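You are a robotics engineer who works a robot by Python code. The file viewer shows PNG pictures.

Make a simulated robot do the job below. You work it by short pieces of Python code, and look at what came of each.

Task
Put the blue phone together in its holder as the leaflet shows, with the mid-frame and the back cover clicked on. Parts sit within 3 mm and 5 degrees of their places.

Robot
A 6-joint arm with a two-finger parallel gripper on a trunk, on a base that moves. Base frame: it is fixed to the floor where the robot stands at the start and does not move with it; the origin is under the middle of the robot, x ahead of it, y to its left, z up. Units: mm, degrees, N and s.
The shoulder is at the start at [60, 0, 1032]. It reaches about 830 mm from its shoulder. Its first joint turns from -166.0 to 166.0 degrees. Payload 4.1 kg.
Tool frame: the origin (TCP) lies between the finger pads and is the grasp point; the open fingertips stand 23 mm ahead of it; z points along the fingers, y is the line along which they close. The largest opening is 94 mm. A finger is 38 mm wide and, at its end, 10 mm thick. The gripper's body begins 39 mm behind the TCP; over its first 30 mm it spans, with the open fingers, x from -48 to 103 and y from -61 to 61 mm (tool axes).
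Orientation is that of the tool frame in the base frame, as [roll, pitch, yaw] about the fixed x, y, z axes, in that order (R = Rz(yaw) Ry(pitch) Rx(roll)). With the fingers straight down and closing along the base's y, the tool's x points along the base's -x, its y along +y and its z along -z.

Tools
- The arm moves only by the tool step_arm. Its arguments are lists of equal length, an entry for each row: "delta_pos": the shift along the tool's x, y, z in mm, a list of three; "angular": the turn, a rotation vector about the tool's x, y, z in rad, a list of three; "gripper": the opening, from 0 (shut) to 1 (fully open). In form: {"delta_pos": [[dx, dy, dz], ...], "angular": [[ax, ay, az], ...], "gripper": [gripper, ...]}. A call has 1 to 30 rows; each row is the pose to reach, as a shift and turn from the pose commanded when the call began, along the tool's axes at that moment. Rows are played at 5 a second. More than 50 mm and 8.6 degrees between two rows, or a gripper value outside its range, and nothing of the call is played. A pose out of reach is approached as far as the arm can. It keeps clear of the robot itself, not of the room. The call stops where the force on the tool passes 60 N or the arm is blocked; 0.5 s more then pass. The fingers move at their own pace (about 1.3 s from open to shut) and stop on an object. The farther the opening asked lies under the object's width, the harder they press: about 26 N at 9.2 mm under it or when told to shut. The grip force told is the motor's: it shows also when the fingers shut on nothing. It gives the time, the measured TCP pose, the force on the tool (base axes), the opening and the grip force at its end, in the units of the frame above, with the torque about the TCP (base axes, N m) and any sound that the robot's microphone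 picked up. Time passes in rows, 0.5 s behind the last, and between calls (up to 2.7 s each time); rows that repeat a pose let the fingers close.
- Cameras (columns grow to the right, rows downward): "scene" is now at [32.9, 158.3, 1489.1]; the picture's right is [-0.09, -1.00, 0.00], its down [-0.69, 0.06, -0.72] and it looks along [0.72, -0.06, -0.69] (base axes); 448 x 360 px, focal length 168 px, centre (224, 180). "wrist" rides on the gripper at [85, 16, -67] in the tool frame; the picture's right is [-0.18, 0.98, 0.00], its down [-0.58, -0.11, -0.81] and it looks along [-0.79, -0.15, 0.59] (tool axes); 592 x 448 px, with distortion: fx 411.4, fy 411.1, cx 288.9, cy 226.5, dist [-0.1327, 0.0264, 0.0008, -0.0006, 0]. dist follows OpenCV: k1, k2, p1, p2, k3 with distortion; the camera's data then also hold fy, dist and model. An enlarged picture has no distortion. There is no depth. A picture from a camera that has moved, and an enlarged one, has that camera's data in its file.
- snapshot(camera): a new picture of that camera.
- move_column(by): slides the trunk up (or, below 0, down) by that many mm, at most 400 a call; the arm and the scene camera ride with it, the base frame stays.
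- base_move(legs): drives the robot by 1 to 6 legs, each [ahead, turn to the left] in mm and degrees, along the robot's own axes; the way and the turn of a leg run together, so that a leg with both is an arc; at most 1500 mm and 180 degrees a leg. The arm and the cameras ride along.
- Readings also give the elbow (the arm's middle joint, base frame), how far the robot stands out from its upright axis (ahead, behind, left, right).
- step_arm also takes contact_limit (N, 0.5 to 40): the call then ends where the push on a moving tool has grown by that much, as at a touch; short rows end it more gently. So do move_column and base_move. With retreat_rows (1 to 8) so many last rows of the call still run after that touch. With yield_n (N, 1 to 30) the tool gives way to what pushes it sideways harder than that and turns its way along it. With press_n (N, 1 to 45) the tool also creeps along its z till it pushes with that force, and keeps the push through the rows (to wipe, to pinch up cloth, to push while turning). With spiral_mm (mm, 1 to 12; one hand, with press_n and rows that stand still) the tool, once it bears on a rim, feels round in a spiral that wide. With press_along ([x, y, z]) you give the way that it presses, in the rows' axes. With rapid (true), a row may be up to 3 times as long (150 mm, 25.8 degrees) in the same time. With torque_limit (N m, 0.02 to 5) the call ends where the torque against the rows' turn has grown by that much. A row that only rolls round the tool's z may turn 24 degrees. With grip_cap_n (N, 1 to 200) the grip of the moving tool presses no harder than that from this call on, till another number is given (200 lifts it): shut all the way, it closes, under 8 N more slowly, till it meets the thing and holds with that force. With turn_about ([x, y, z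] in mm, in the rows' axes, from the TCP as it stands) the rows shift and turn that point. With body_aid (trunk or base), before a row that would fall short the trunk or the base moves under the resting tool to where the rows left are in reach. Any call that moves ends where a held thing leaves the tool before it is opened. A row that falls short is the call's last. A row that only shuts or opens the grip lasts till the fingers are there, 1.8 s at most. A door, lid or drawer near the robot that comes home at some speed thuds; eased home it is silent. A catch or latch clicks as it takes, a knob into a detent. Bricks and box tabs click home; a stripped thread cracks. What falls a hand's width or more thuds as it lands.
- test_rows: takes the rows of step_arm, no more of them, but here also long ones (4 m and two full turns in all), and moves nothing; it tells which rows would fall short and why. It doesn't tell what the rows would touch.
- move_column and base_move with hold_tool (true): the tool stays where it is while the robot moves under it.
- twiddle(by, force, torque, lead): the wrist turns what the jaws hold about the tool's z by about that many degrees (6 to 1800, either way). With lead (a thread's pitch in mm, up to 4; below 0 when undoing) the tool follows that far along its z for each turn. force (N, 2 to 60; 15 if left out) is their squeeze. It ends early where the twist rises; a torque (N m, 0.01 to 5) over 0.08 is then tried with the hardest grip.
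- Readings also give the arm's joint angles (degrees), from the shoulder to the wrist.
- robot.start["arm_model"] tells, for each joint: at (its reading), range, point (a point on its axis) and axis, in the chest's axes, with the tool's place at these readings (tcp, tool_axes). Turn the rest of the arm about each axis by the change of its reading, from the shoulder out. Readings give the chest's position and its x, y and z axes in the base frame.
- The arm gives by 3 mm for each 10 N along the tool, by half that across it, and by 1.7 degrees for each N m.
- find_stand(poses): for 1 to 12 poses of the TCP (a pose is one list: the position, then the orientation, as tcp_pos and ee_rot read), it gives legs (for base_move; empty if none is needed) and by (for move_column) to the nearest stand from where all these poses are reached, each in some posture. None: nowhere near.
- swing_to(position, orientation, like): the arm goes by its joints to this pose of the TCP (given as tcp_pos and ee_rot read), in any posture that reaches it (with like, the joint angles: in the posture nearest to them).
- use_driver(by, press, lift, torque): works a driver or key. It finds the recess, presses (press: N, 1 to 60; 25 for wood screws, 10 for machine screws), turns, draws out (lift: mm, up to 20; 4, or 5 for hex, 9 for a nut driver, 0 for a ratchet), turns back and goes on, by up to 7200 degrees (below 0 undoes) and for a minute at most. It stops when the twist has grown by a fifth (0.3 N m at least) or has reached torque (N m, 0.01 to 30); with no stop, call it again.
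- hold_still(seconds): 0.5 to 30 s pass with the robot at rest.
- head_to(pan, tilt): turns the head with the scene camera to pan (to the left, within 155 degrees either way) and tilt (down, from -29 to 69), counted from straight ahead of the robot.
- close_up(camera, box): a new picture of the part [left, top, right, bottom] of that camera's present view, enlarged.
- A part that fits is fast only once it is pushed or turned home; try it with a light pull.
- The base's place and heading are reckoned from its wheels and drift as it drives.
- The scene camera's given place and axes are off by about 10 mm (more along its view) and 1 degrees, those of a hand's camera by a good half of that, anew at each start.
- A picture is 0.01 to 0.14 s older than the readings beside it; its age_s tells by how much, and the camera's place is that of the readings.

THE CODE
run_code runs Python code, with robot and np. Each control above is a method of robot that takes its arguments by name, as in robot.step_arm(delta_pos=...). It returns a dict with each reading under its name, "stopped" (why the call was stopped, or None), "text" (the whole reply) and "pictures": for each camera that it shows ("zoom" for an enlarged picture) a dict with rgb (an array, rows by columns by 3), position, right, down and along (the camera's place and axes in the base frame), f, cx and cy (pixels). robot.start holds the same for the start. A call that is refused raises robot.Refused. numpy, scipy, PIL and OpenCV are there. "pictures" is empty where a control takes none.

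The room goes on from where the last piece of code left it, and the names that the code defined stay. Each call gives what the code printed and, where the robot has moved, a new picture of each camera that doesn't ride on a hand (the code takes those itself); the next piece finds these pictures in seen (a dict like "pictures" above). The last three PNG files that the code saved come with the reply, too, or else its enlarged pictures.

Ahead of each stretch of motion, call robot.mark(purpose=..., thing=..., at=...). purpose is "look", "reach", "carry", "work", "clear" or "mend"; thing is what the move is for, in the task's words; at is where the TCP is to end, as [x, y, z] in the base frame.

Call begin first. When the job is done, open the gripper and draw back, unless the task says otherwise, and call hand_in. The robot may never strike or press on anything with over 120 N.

Request:
begin()

```text
The code runs in /workdir/runs/start0.
t: 0.0
tcp_pos: [262.5, -312.0, 1153.1]
ee_rot: [-180.0, 0.0, -180.0]
contact_force: [-0.6, -0.7, -0.3]
torque: [0.02, 0.0, -0.03]
grip_width: 93.9
grip_force: 0.1
joint angles: [57.1, -0.5, 0.0, 99.0, 0.0, 81.5, -57.1]
elbow: [77.6, -27.5, 1344.6]
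trunk travel left (down, up): [-462.0, 128.0]
robot x, y, heading: [-1.9, -2.5, 0.0]
stands out: [314.0, 255.0, 276.0, 373.0]
chest position: [0.4, -0.7, 1032.7]
chest axes: [[1.0, 0.0, 0.0], [0.0, 1.0, 0.0], [0.0, 0.0, 1.0]]
head pan, tilt: [-5.0, 43.7]
at 0 s; pictures: scene
```

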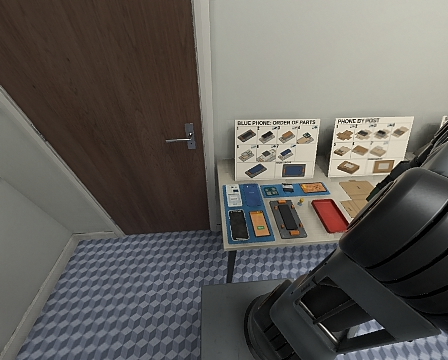

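```python
print(robot.start.keys())
print(robot.start['text'])
print(robot.start['arm_model'])
from PIL import Image
def save(p,name,scale=1):
    im=Image.fromarray(np.asarray(p['rgb']).astype(np.uint8))
    if scale!=1: im=im.resize((int(im.width*scale),int(im.height*scale)),Image.LANCZOS)
    im.save(name)
def zoom(cam,box,name,scale=1):
    r=robot.close_up(camera=cam,box=box); p=r['pictures']['zoom']; save(p,name,scale); return p
z1=zoom('scene',[228,112,324,188],'a.png',2)
z2=zoom('scene',[215,170,335,260],'b.png',2)
print(z1['rgb'].shape,{k:v for k,v in z1.items() if k!='rgb'})
```

```text
dict_keys(['stopped', 'text', 't', 'tcp_pos', 'ee_rot', 'contact_force', 'torque', 'grip_width', 'grip_force', 'joint angles', 'elbow', 'trunk travel left (down, up)', 'robot x, y, heading', 'stands out', 'chest position', 'chest axes', 'head pan, tilt', 'pictures', 'arm_model'])
t: 0.0
tcp_pos: [262.5, -312.0, 1153.1]
ee_rot: [-180.0, 0.0, -180.0]
contact_force: [-0.6, -0.7, -0.3]
torque: [0.02, 0.0, -0.03]
grip_width: 93.9
grip_force: 0.1
joint angles: [57.1, -0.5, 0.0, 99.0, 0.0, 81.5, -57.1]
elbow: [77.6, -27.5, 1344.6]
trunk travel left (down, up): [-462.0, 128.0]
robot x, y, heading: [-1.9, -2.5, 0.0]
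stands out: [314.0, 255.0, 276.0, 373.0]
chest position: [0.4, -0.7, 1032.7]
chest axes: [[1.0, 0.0, 0.0], [0.0, 1.0, 0.0], [0.0, 0.0, 1.0]]
head pan, tilt: [-5.0, 43.7]
{'at': [57.08, -0.5, 0.0, 99.02, -0.01, 81.48, -57.07], 'range': [[-164.0, 164.0], [-84.0, 118.0], [0.0, 0.0], [2.0, 147.0], [-164.0, 164.0], [-115.0, 115.0], [-172.0, 172.0]], 'point': [[60.0, 0.0, -160.8], [60.0, 0.0, 0.1], [59.6, 0.7, 93.7], [78.3, -28.1, 312.5], [139.1, -122.1, 332.4], [262.2, -312.3, 298.4], [262.2, -312.3, 228.4]], 'axis': [[0.0, 0.0, -1.0], [0.8394, 0.5435, 0.0], [0.0, 0.0, 0.0], [0.8394, 0.5435, 0.0], [0.5375, -0.8301, -0.1482], [0.8394, 0.5436, -0.0001], [-0.0001, 0.0, -1.0]], 'slides': [False, False, False, False, False, False, False], 'tcp': [262.2, -312.3, 121.4], 'tool_axes': [[-1.0, 0.0, 0.0001], [0.0, 1.0, 0.0], [-0.0001, 0.0, -1.0]]}
(360, 448, 3) {'position': array([  32.9,  158.3, 1489.1]), 'right': array([-0.0873, -0.9962,  0.    ]), 'down': array([-0.6886,  0.0604, -0.7226]), 'along': array([ 0.7199, -0.0631, -0.6912]), 'f': 782.5, 'cx': -18.7, 'cy': 320.0, 'age_s': 0.031}
at 0 s; pictures: a.png, b.png
```

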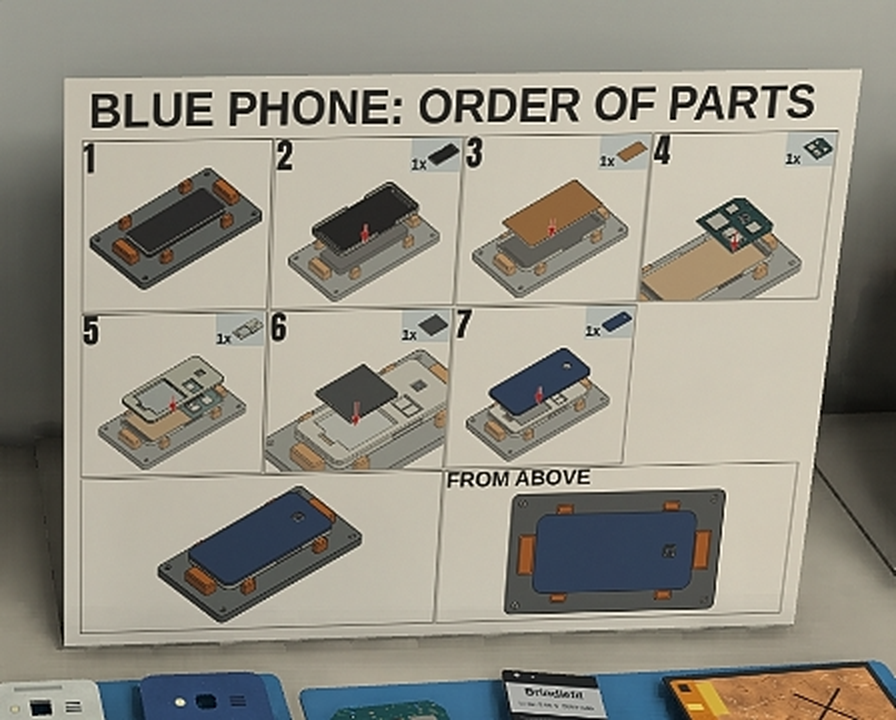

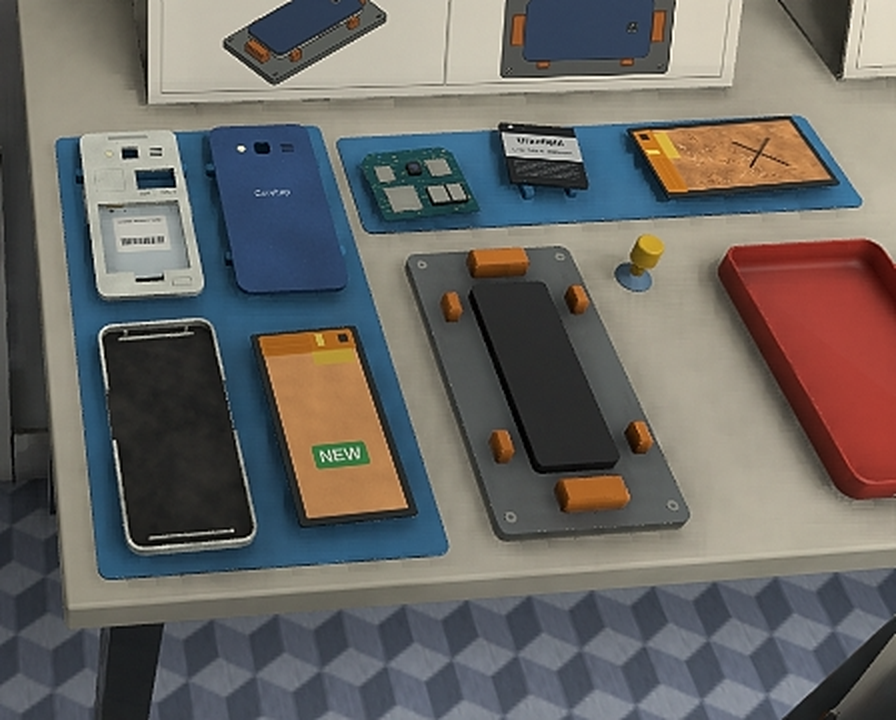

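```python
def mosaic(cam,boxes,name,cols=2,scale=1.5):
    ims=[]
    for b in boxes:
        r=robot.close_up(camera=cam,box=b); ims.append(Image.fromarray(r['pictures']['zoom']['rgb'].astype(np.uint8)))
    w=max(i.width for i in ims);h=max(i.height for i in ims)
    rows=(len(ims)+cols-1)//cols
    M=Image.new('RGB',(w*cols,h*rows))
    for k,i in enumerate(ims): M.paste(i,((k%cols)*w,(k//cols)*h))
    M=M.resize((int(M.width*scale),int(M.height*scale)),Image.LANCZOS); M.save(name)
mosaic('scene',[[236,126,258,145],[256,126,278,145],[277,126,299,145],[297,125,319,144]],'a.png')
mosaic('scene',[[236,144,258,163],[255,144,277,163],[275,144,297,163],[278,160,310,180]],'b.png')
```

```text
at 0 s; pictures: a.png, b.png
```

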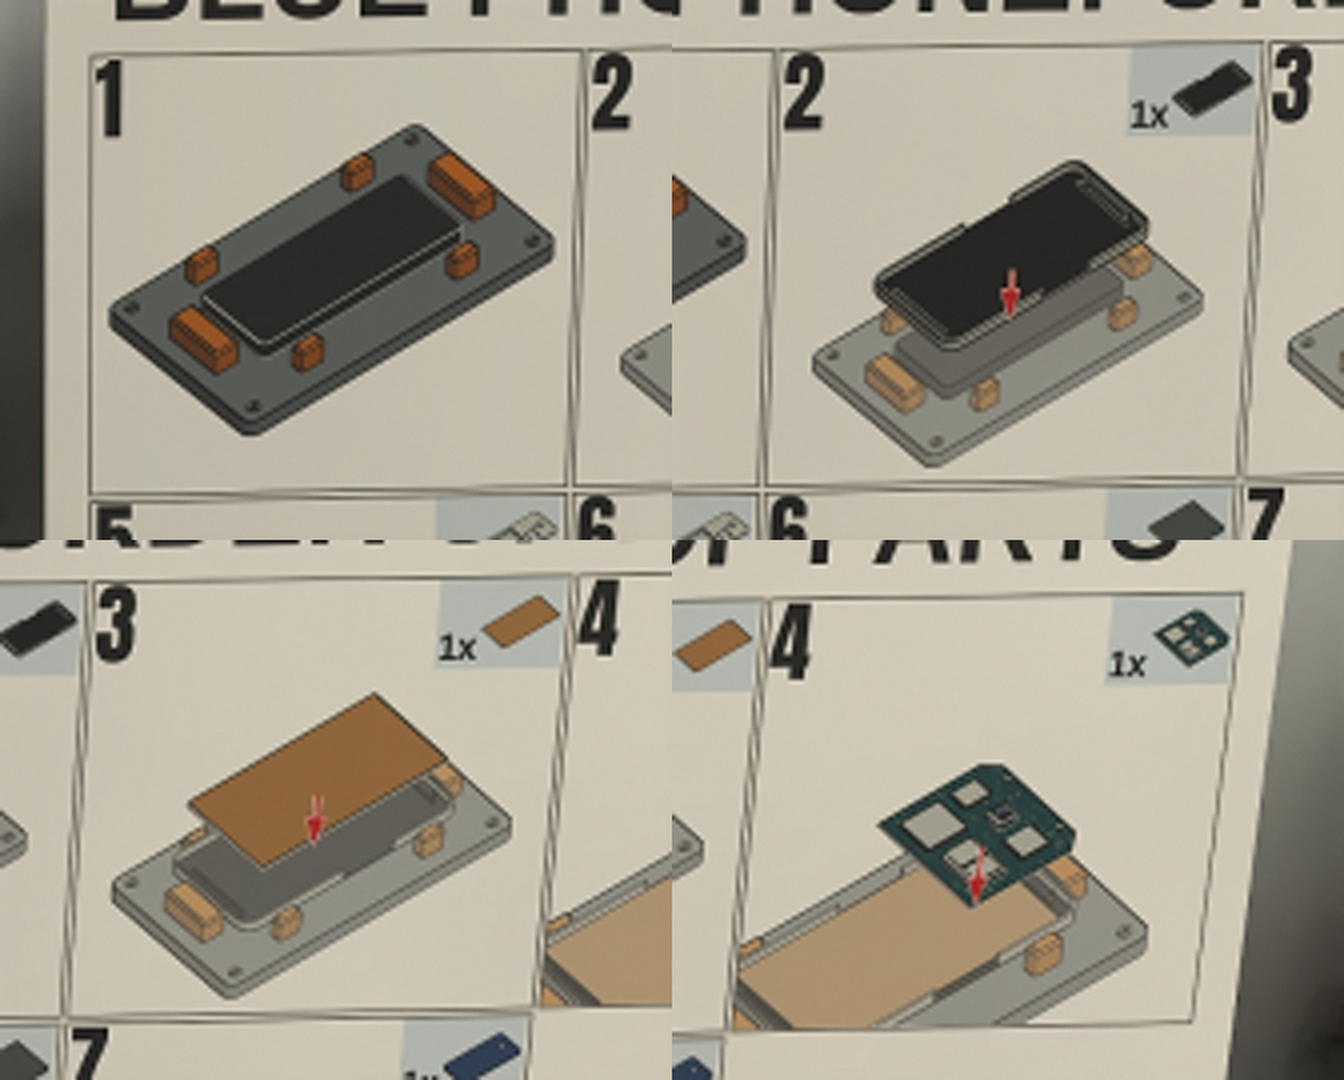

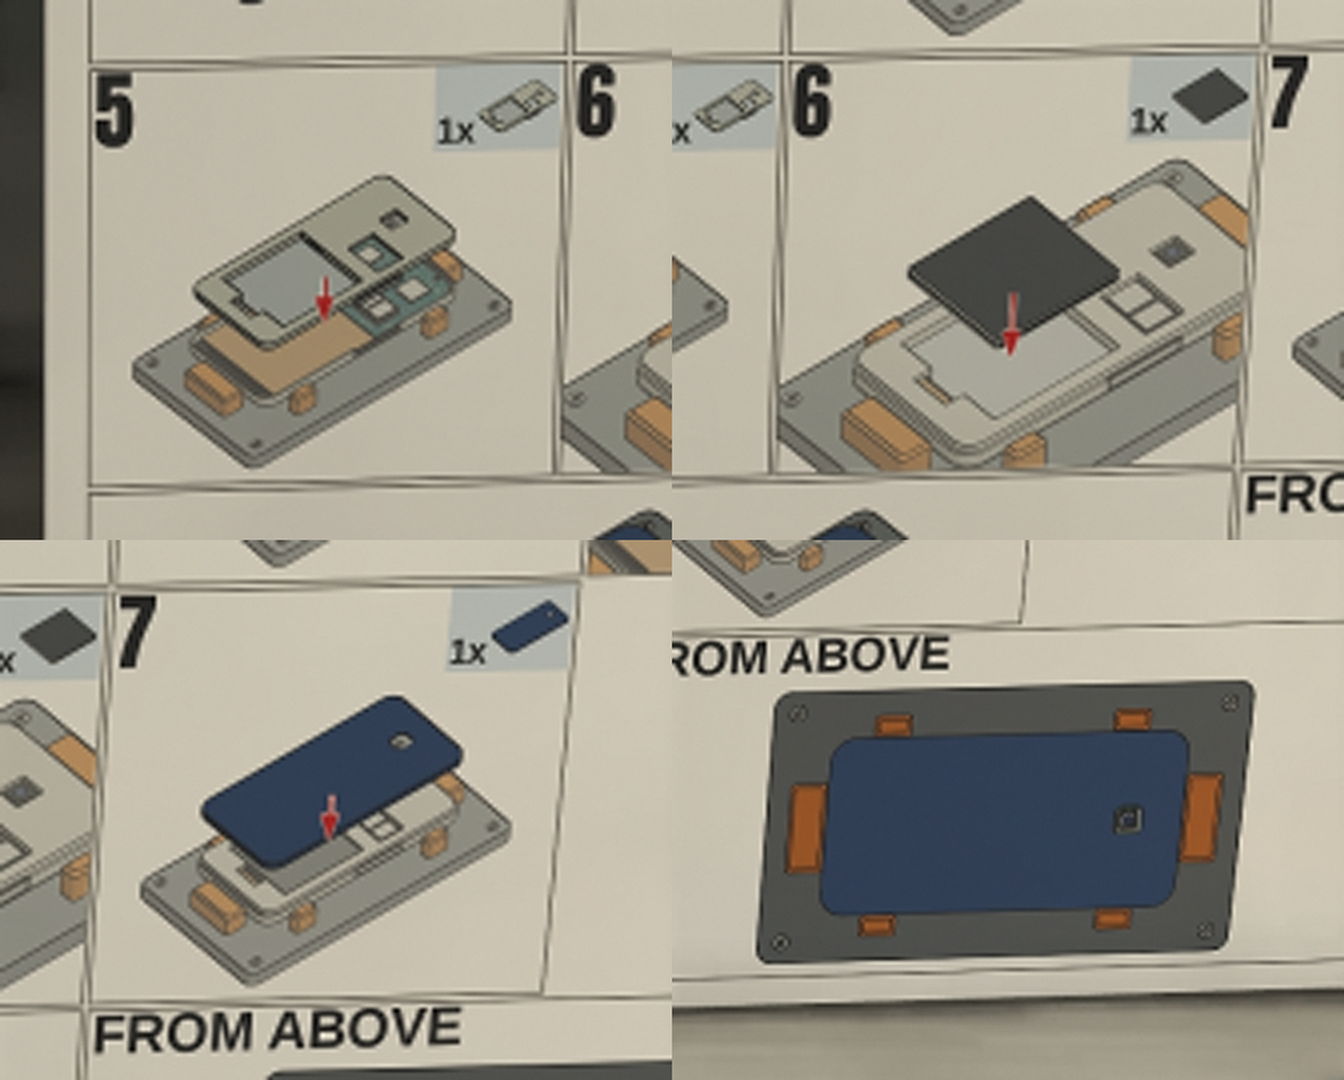

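```python
mosaic('scene',[[218,180,268,215],[220,205,280,250],[256,178,306,208],[265,198,320,245]],'a.png')
mosaic('scene',[[292,178,342,213],[325,110,420,185],[300,170,400,250],[190,220,340,340]],'b.png')
r=robot.snapshot(camera='wrist'); save(r['pictures']['wrist'],'c.png',1.5); print({k:v for k,v in r['pictures']['wrist'].items() if k!='rgb'})
```

```text
{'position': array([ 178.7, -296. , 1219.5]), 'right': array([1.850e-01, 9.827e-01, 5.000e-04]), 'down': array([ 0.5814, -0.1098,  0.8063]), 'along': array([ 0.7924, -0.1489, -0.5917]), 'f': 411.4, 'cx': 288.9, 'cy': 226.5, 'fy': 411.1, 'dist': array([-0.1327,  0.0264,  0.0008, -0.0006,  0.    ]), 'model': 'radial', 'age_s': 0.039}
at 0 s; pictures: a.png, b.png, c.png
```

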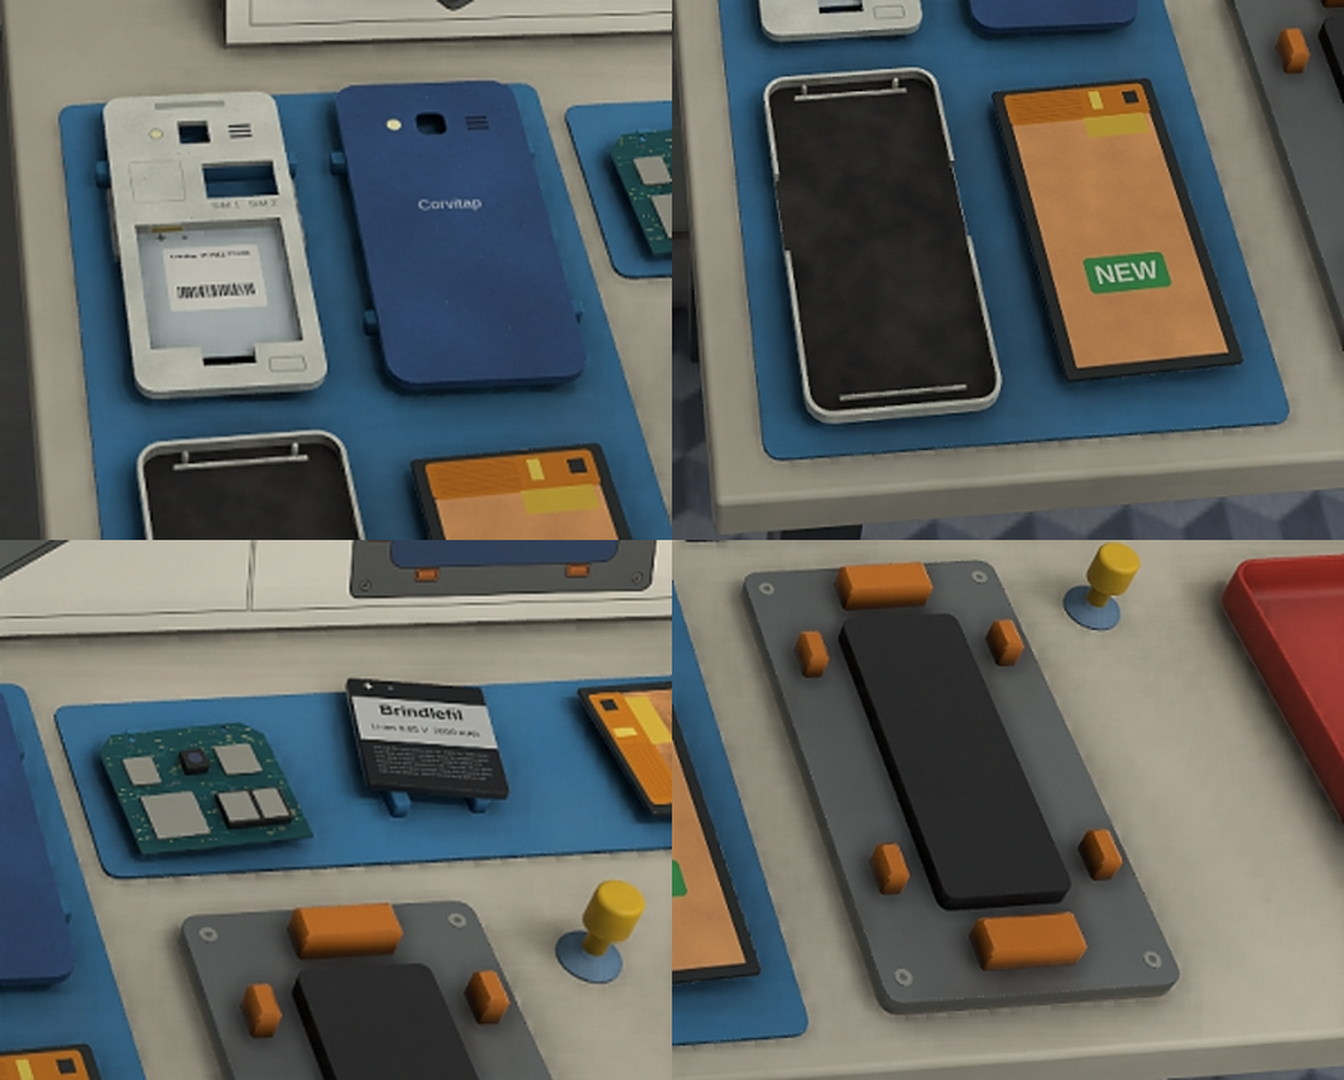

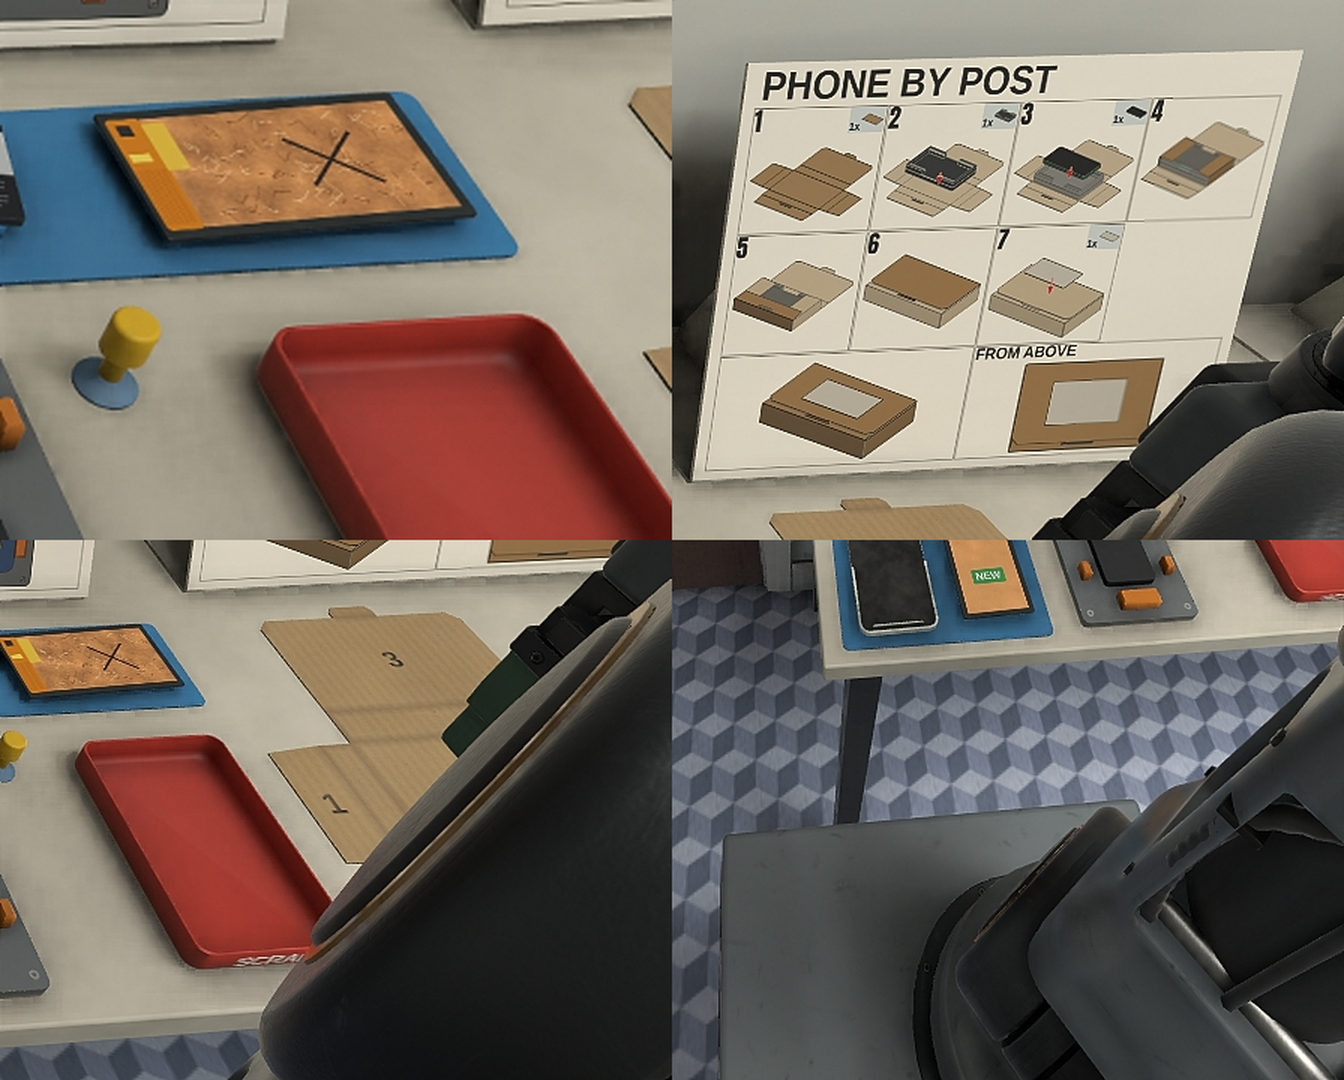

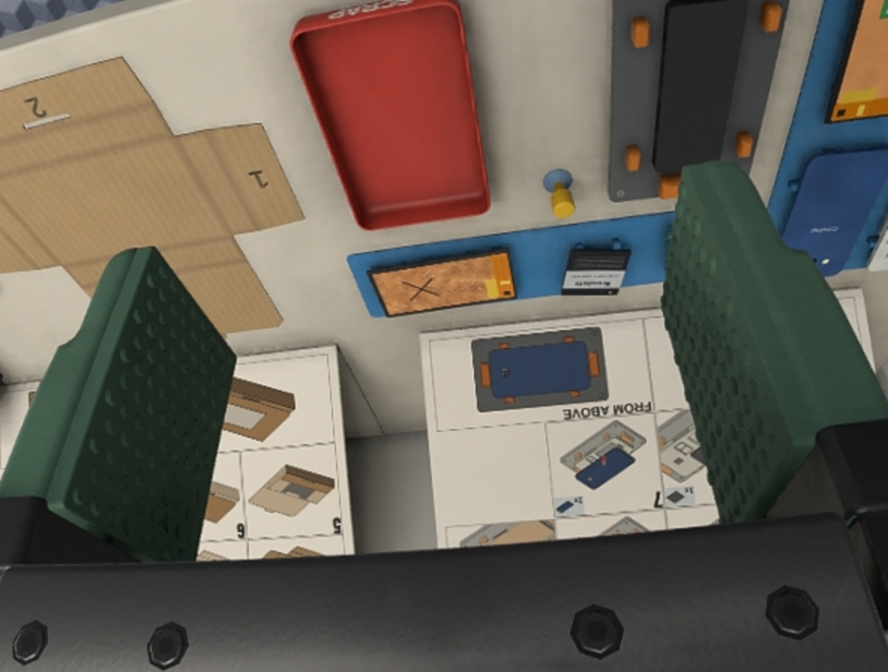

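```python
import cv2, pickle
from scipy.spatial.transform import Rotation as Rot
from scipy.optimize import least_squares
from PIL import ImageDraw
def camR(p): 
    M=np.stack([p['right'],p['down'],p['along']],1).astype(float)
    u,s,vt=np.linalg.svd(M); return u@vt
def ray(p,u,v):
    fx=p['f']; fy=p.get('fy',fx)
    if p.get('dist') is not None and np.any(p.get('dist')):
        K=np.array([[fx,0,p['cx']],[0,fy,p['cy']],[0,0,1.]])
        x,y=cv2.undistortPoints(np.array([[[u,v]]],float),K,np.array(p['dist'],float))[0,0]
    else: x,y=(u-p['cx'])/fx,(v-p['cy'])/fy
    d=camR(p)@np.array([x,y,1.]); return np.array(p['position'],float),d/np.linalg.norm(d)
def onz(p,u,v,z):
    o,d=ray(p,u,v); return o+d*(z-o[2])/d[2]
def proj(p,X):
    X=np.atleast_2d(X).astype(float); c=(X-p['position'])@camR(p)
    fx=p['f']; fy=p.get('fy',fx)
    K=np.array([[fx,0,p['cx']],[0,fy,p['cy']],[0,0,1.]])
    d=np.array(p['dist'],float) if p.get('dist') is not None else np.zeros(5)
    return cv2.projectPoints(c,np.zeros(3),np.zeros(3),K,d)[0][:,0]
def tri(obs):
    A=np.zeros((3,3));b=np.zeros(3);rs=[]
    for p,u,v in obs:
        o,d=ray(p,u,v);M=np.eye(3)-np.outer(d,d);A+=M;b+=M@o;rs.append((o,M))
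    X=np.linalg.solve(A,b); return X,[round(float(np.linalg.norm(M@(X-o))),2) for o,M in rs]
np.set_printoptions(precision=2,suppress=True,linewidth=160)
S_hold=zoom('scene',[258,190,322,245],'a.png',2)
W_hold=zoom('wrist',[350,0,560,160],'b.png',2)
print({k:v for k,v in W_hold.items() if k!='rgb'},W_hold['rgb'].shape)
print({k:v for k,v in S_hold.items() if k!='rgb'})
```

```text
{'position': array([ 178.7, -296. , 1219.5]), 'right': array([0.18, 0.98, 0.  ]), 'down': array([ 0.58, -0.11,  0.81]), 'along': array([ 0.79, -0.15, -0.59]), 'f': 999.2, 'cx': -145.4, 'cy': 613.2, 'age_s': 0.039} (450, 592, 3)
{'position': array([  32.9,  158.3, 1489.1]), 'right': array([-0.09, -1.  ,  0.  ]), 'down': array([-0.69,  0.06, -0.72]), 'along': array([ 0.72, -0.06, -0.69]), 'f': 1097.6, 'cx': -208.0, 'cy': -65.5, 'age_s': 0.031}
at 0 s; pictures: a.png, b.png
```

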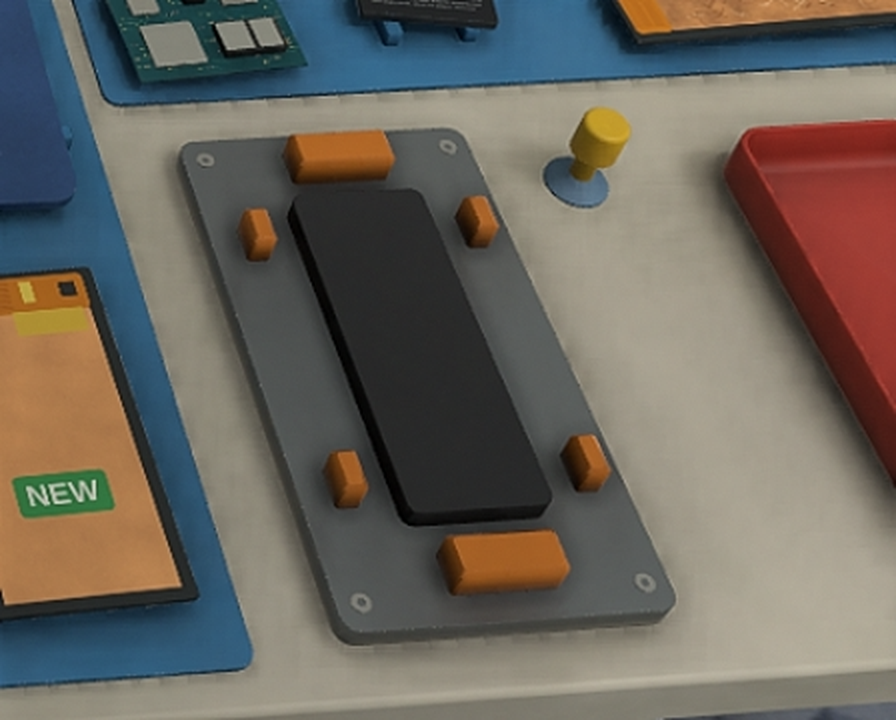

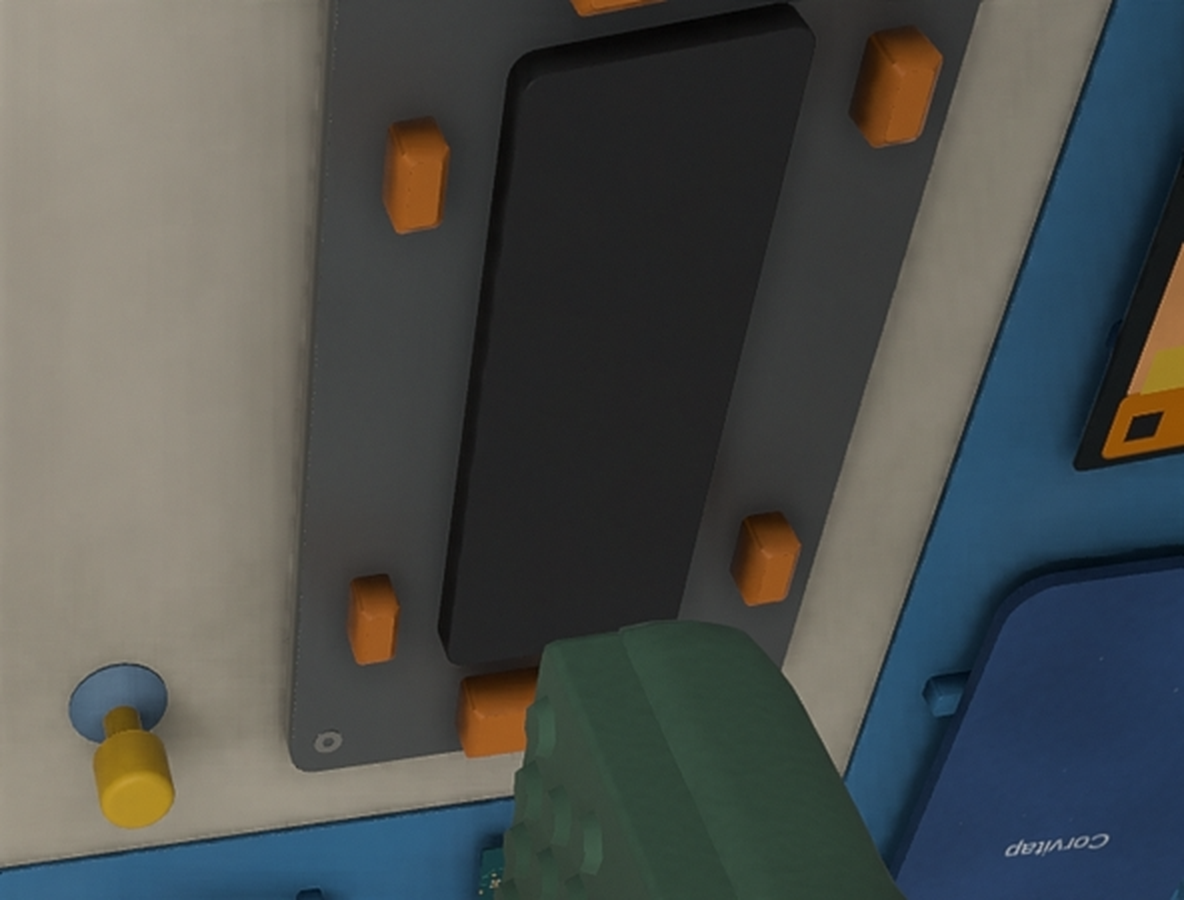

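```python
print(tri([(S_hold,448/2,147/2),(W_hold,328/2,741/2)]))
print(tri([(S_hold,576/2,182/2),(W_hold,118/2,703/2)]))
print(tri([(S_hold,606/2,124/2),(W_hold,136/2,796/2)]))
print(tri([(S_hold,67/2,289/2),(W_hold,1144/2,426/2)]))
```

```text
(array([ 521.79, -208.97,  843.58]), [3.63, 3.63])
(array([ 510.07, -257.16,  832.42]), [3.42, 3.42])
(array([ 509.73, -257.18,  866.38]), [3.65, 3.65])
(array([466.86, -49.87, 847.4 ]), [5.09, 5.09])
at 0 s; pictures: none, as the robot has not moved
```

```python
def ortho(p,xr,yr,z,s=3,grid=None,name=None):
    # top view: up = +x, left = +y
    H=int((xr[1]-xr[0])*s);W=int((yr[1]-yr[0])*s)
    vv,uu=np.mgrid[0:H,0:W]
    X=np.stack([xr[1]-vv/s,yr[1]-uu/s,np.full(vv.shape,z,float)],-1).reshape(-1,3)
    c=(X-p['position'])@camR(p); x=c[:,0]/c[:,2];y=c[:,1]/c[:,2]
    if p.get('dist') is not None:
        k1,k2,p1,p2,k3=p['dist'];r2=x*x+y*y;f=1+k1*r2+k2*r2*r2
        x,y=x*f+2*p1*x*y+p2*(r2+2*x*x),y*f+p1*(r2+2*y*y)+2*p2*x*y
    u=(x*p['f']+p['cx']).reshape(H,W).astype(np.float32);v=(y*p.get('fy',p['f'])+p['cy']).reshape(H,W).astype(np.float32)
    im=cv2.remap(np.asarray(p['rgb']).astype(np.uint8),u,v,cv2.INTER_CUBIC)
    I=Image.fromarray(im)
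    if grid:
        d=ImageDraw.Draw(I,'RGBA')
        for gx in np.arange(np.ceil(xr[0]/grid)*grid,xr[1],grid):
            d.line([(0,(xr[1]-gx)*s),(W,(xr[1]-gx)*s)],fill=(255,255,0,70));d.text((2,(xr[1]-gx)*s),'%g'%gx,fill=(255,0,0))
        for gy in np.arange(np.ceil(yr[0]/grid)*grid,yr[1],grid):
            d.line([((yr[1]-gy)*s,0),((yr[1]-gy)*s,H)],fill=(255,255,0,70));d.text(((yr[1]-gy)*s+2,2),'%g'%gy,fill=(255,0,0))
    if name: I.save(name)
    return I
S_all=zoom('scene',[215,170,335,260],'z.png')
ortho(S_all,(280,680),(-450,150),840,s=2.2,grid=50,name='a.png')
import os; os.remove('z.png')
```

```text
at 0 s; pictures: a.png
```

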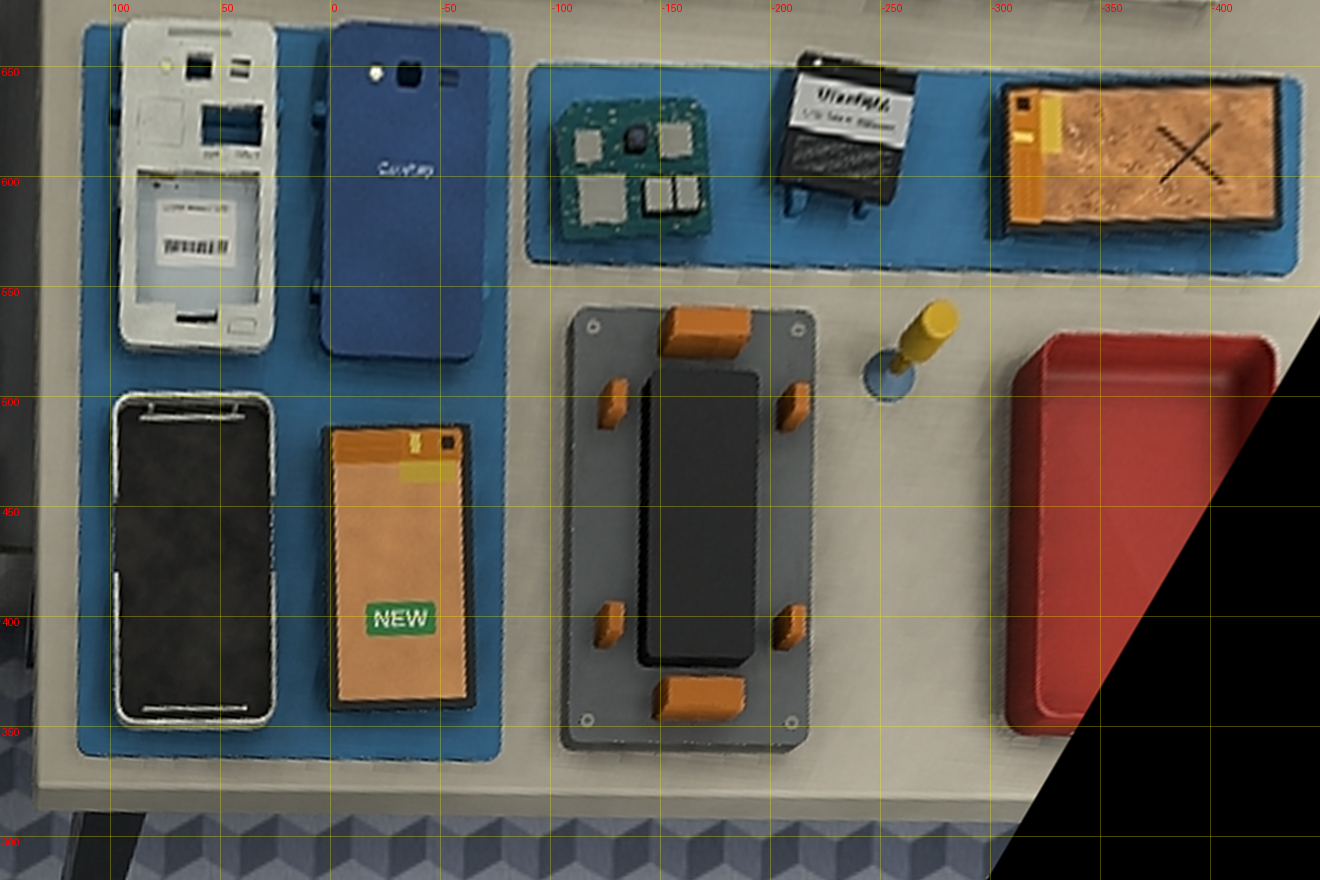

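```python
def pose(r): return np.array(r['tcp_pos'],float),Rot.from_euler('xyz',r['ee_rot'],degrees=True).as_matrix()
r=robot.snapshot(camera='wrist'); print(r.keys()); print(r['text'])
W0=r['pictures']['wrist']
t0,R0=pose(robot.start)
pts=np.array([[x,y,z] for y in(-47,47) for x,z in[(-19,0),(19,0),(-19,23),(19,23),(0,23)]])
uv=proj(W0,pts@R0.T+t0)
I=Image.fromarray(W0['rgb']).resize((592*2,448*2),Image.LANCZOS);d=ImageDraw.Draw(I)
for (u,v),q in zip(uv,pts): d.ellipse([2*u-3,2*v-3,2*u+3,2*v+3],fill='red');d.text((2*u+5,2*v),str(q),fill='white')
I.save('a.png')
F_l=zoom('wrist',[10,150,190,290],'b.png',2)
F_r=zoom('wrist',[410,90,590,230],'c.png',2)
print(repr(W0['position']),W0['right'].tolist(),W0['down'].tolist(),W0['along'].tolist())
```

```text
dict_keys(['stopped', 'text', 'taken', 'pictures'])
taken
array([ 178.7, -296. , 1219.5]) [0.185, 0.9827, 0.0005] [0.5814, -0.1098, 0.8063] [0.7924, -0.1489, -0.5917]
at 0 s; pictures: a.png, b.png, c.png
```

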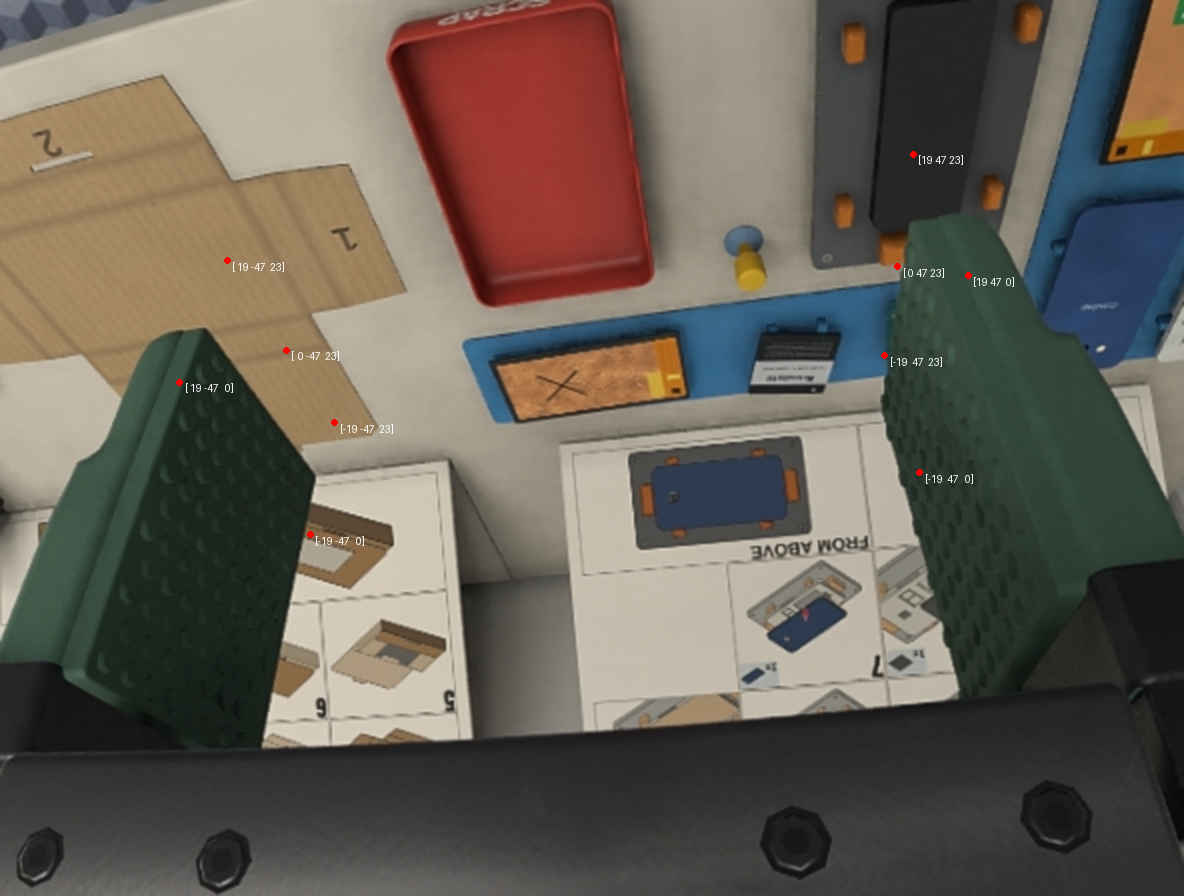

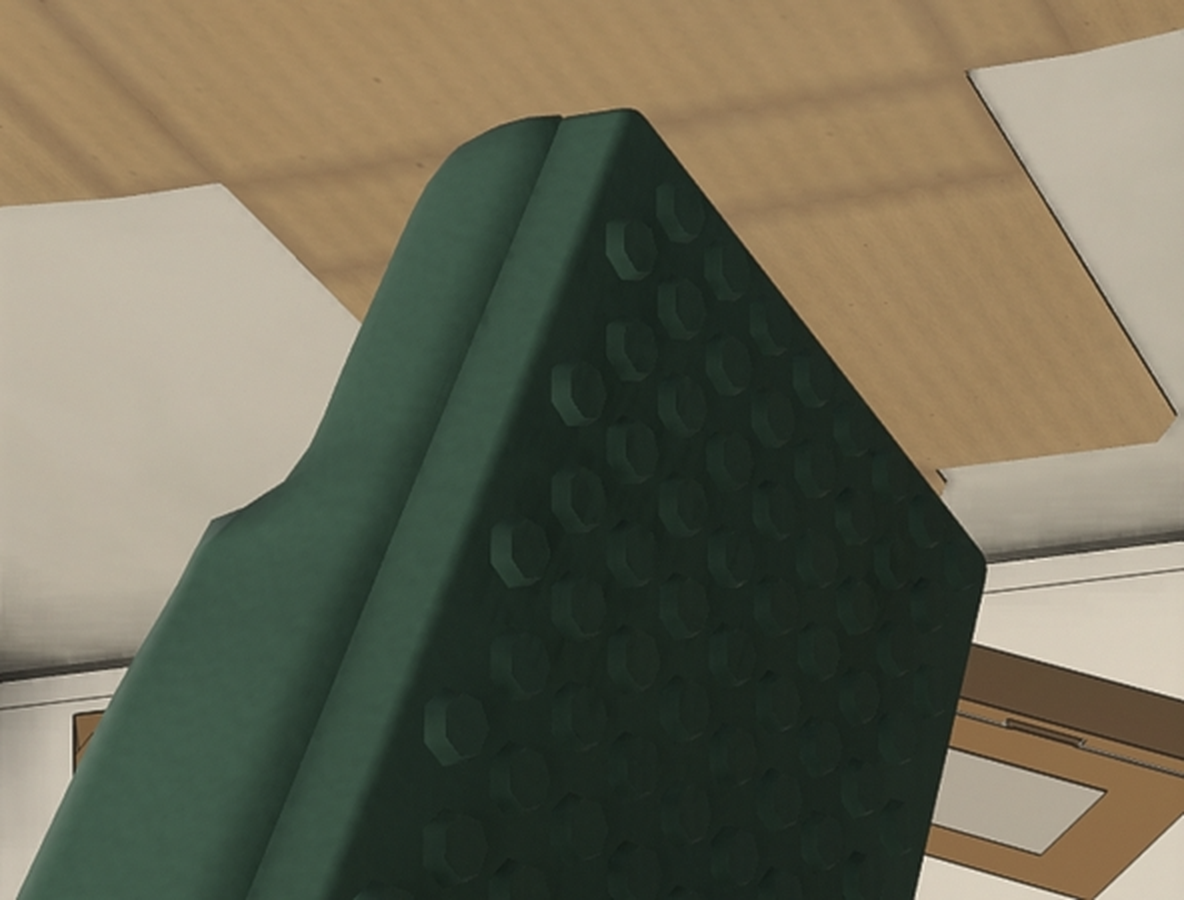

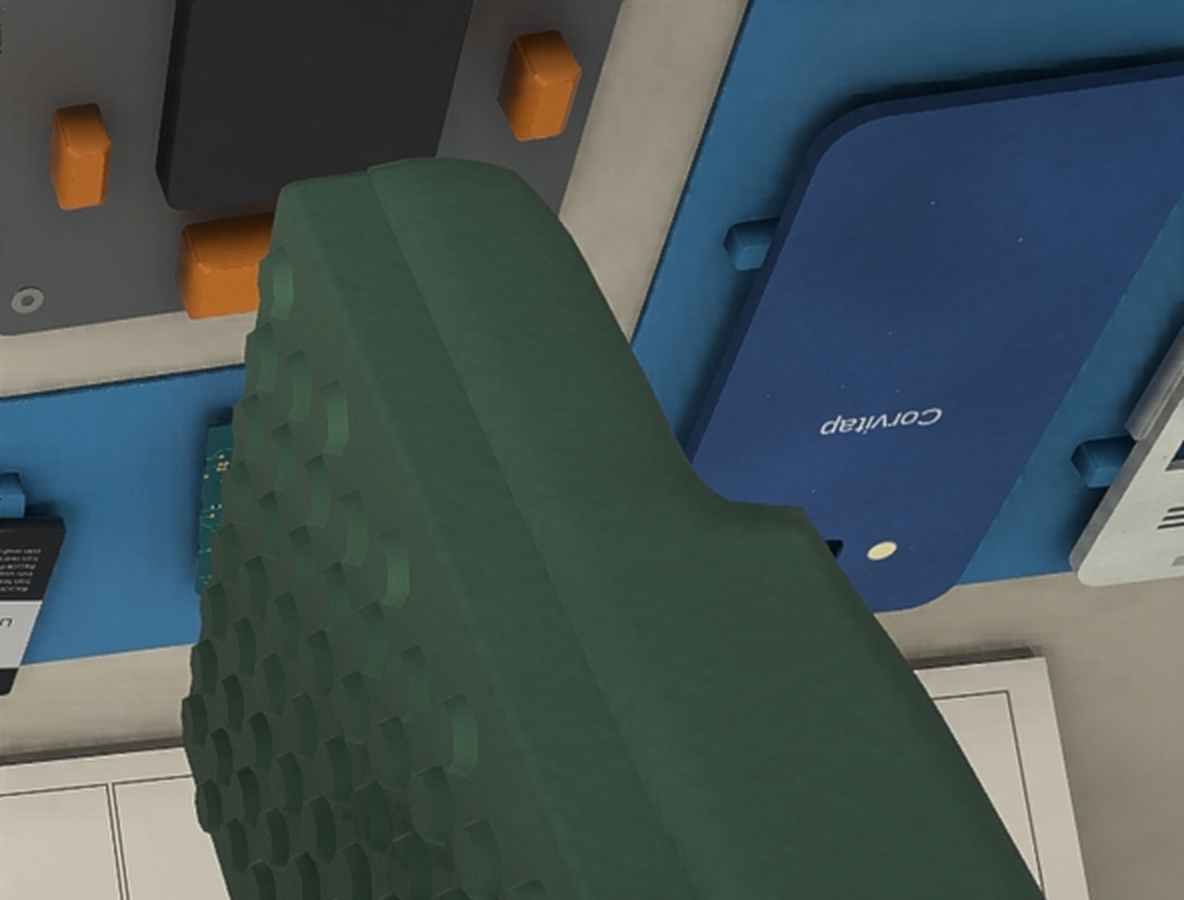

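```python
def pairsolve(pl,ul,vl,pr,ur,vr,w,t,R):
    ol,dl=ray(pl,ul,vl);orr,dr=ray(pr,ur,vr)
    o=R.T@(ol-t);dl=R.T@dl;dr=R.T@dr
    s,res,_,_=np.linalg.lstsq(np.stack([-dl,dr],1),np.array([0,w,0.]),rcond=None)
    return o+s[0]*dl,o+s[1]*dr
print(pairsolve(F_l,635/2,110/2,F_r,283/2,188/2,94,t0,R0))
print(pairsolve(F_l,987/2,568/2,F_r,192/2,710/2,94,t0,R0))
print(R0.T@(W0['position']-t0))
```

```text
(array([ 15.56, -49.45,  13.27]), array([15.89, 44.55, 13.55]))
(array([-20.22, -49.03,  12.23]), array([-18.81,  44.91,  14.04]))
[ 83.8  16.  -66.4]
at 0 s; pictures: none, as the robot has not moved
```

```python
from scipy.spatial.transform import Slerp
from scipy.interpolate import PchipInterpolator
cur=robot.start
RD=np.diag([-1.,1,-1])
def Rz(a): return Rot.from_euler('z',a,degrees=True).as_matrix()
def Ryaw(a): return Rz(a)@RD
G=1.0
def brief(r):
    print('t',r['t'],'tcp',r['tcp_pos'],'rot',r['ee_rot'],'F',r['contact_force'],'T',r['torque'],'w',r['grip_width'],'gf',r['grip_force'],'stop',r['stopped'])
    ex=[l for l in r['text'].split('\n') if l.split(':')[0] not in('t','tcp_pos','ee_rot','contact_force','torque','grip_width','grip_force','joint angles','elbow','trunk travel left (down, up)','robot x, y, heading','stands out','chest position','chest axes','head pan, tilt')]
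    if ex: print('  ',ex)
def rows_for(pts,R1=None,g=None,step=35,n=None,gspan=(0,1),rspan=(0,1)):
    t,R=pose(cur)
    P=np.vstack([t]+[np.array(q,float) for q in pts])
    seg=np.linalg.norm(np.diff(P,axis=0),axis=1); s=np.r_[0,np.cumsum(np.maximum(seg,1e-3))]
    f=PchipInterpolator(s,P)
    rv=np.zeros(3) if R1 is None else Rot.from_matrix(R.T@R1).as_rotvec()
    if n is None: n=int(min(30,max(2,np.ceil(1.5*s[-1]/step),np.ceil(1.5*np.degrees(np.linalg.norm(rv))/7/(rspan[1]-rspan[0])))))
    u=np.arange(1,n+1)/n; e=3*u*u-2*u**3
    g1=G if g is None else g
    dp=[(R.T@(f(x*s[-1])-t)).tolist() for x in e]
    an=[(rv*np.clip((x-rspan[0])/(rspan[1]-rspan[0]),0,1)).tolist() for x in e]
    gr=[float(G+(g1-G)*np.clip((x-gspan[0])/(gspan[1]-gspan[0]),0,1)) for x in u]
    return dict(delta_pos=dp,angular=an,gripper=gr),g1
def go(pts,R1=None,g=None,step=35,n=None,gspan=(0,1),rspan=(0,1),**kw):
    global cur,G
    rows,g1=rows_for(pts,R1,g,step,n,gspan,rspan)
    cur=robot.step_arm(**rows,**kw); G=g1; brief(cur); return cur
views={}
def grab(name,tiles=(3,3),show=True):
    # full picture + a stitched, undistorted high-resolution picture
    p=robot.snapshot(camera='wrist')['pictures']['wrist']
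    nx,ny=tiles; sc=3.0
    f=411.4*sc; W,H=int(660*sc),int(440*sc); cx,cy=322*sc,248*sc
    big=np.zeros((H,W,3),np.float32);wt=np.zeros((H,W),np.float32);tl=[]
    bw,bh=220,166
    for x0 in np.linspace(0,592-bw,3):
        for y0 in np.linspace(0,390-bh,3):
            z=robot.close_up(camera='wrist',box=[int(x0),int(y0),int(x0+bw),int(y0+bh)])['pictures']['zoom'];tl.append(z)
            k=f/z['f'];M=np.array([[k,0,cx-k*z['cx']],[0,k,cy-k*z['cy']]])
            h,w=z['rgb'].shape[:2]
            m=np.minimum.outer(np.minimum(np.arange(h),np.arange(h)[::-1]),np.minimum(np.arange(w),np.arange(w)[::-1])).astype(np.float32)
            mm=cv2.warpAffine(m,M,(W,H));big+=cv2.warpAffine(z['rgb'].astype(np.float32),M,(W,H),flags=cv2.INTER_CUBIC,borderMode=cv2.BORDER_REPLICATE)*mm[...,None];wt+=mm
    rgb=np.clip(big/np.maximum(wt,1e-6)[...,None],0,255).astype(np.uint8)
    t,R=pose(cur)
    v=dict(rgb=rgb,position=p['position'],right=p['right'],down=p['down'],along=p['along'],f=f,cx=cx,cy=cy,t=t,R=R,raw=p,w=cur['grip_width'])
    views[name]=v
    if show: Image.fromarray(rgb).save(name+'.png')
    return v
v=grab('v0',show=False)
robot.mark(purpose='reach',thing='front frame',at=[425,62,855])
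go([[300,-175,975]],Ryaw(0))
v=grab('v1')
print(v['R'].T@(v['position']-v['t']), cur['chest position'],cur['joint angles'])
```

```text
t 2.5 tcp [299.0, -173.4, 973.3] rot [-180.0, 0.0, -180.0] F [0.3, 0.5, -0.4] T [0.0, 0.01, -0.01] w 93.9 gf 0.0 stop None
   ["joints allow a turn about the tool's z of: [200.0, -130.0]"]
[ 83.   15.2 -67.9] [0.4, -0.6, 1032.7] [36.0, -3.1, 0.0, 134.3, 0.0, 48.9, -35.9]
at 2 s; pictures: scene, v1.png
```

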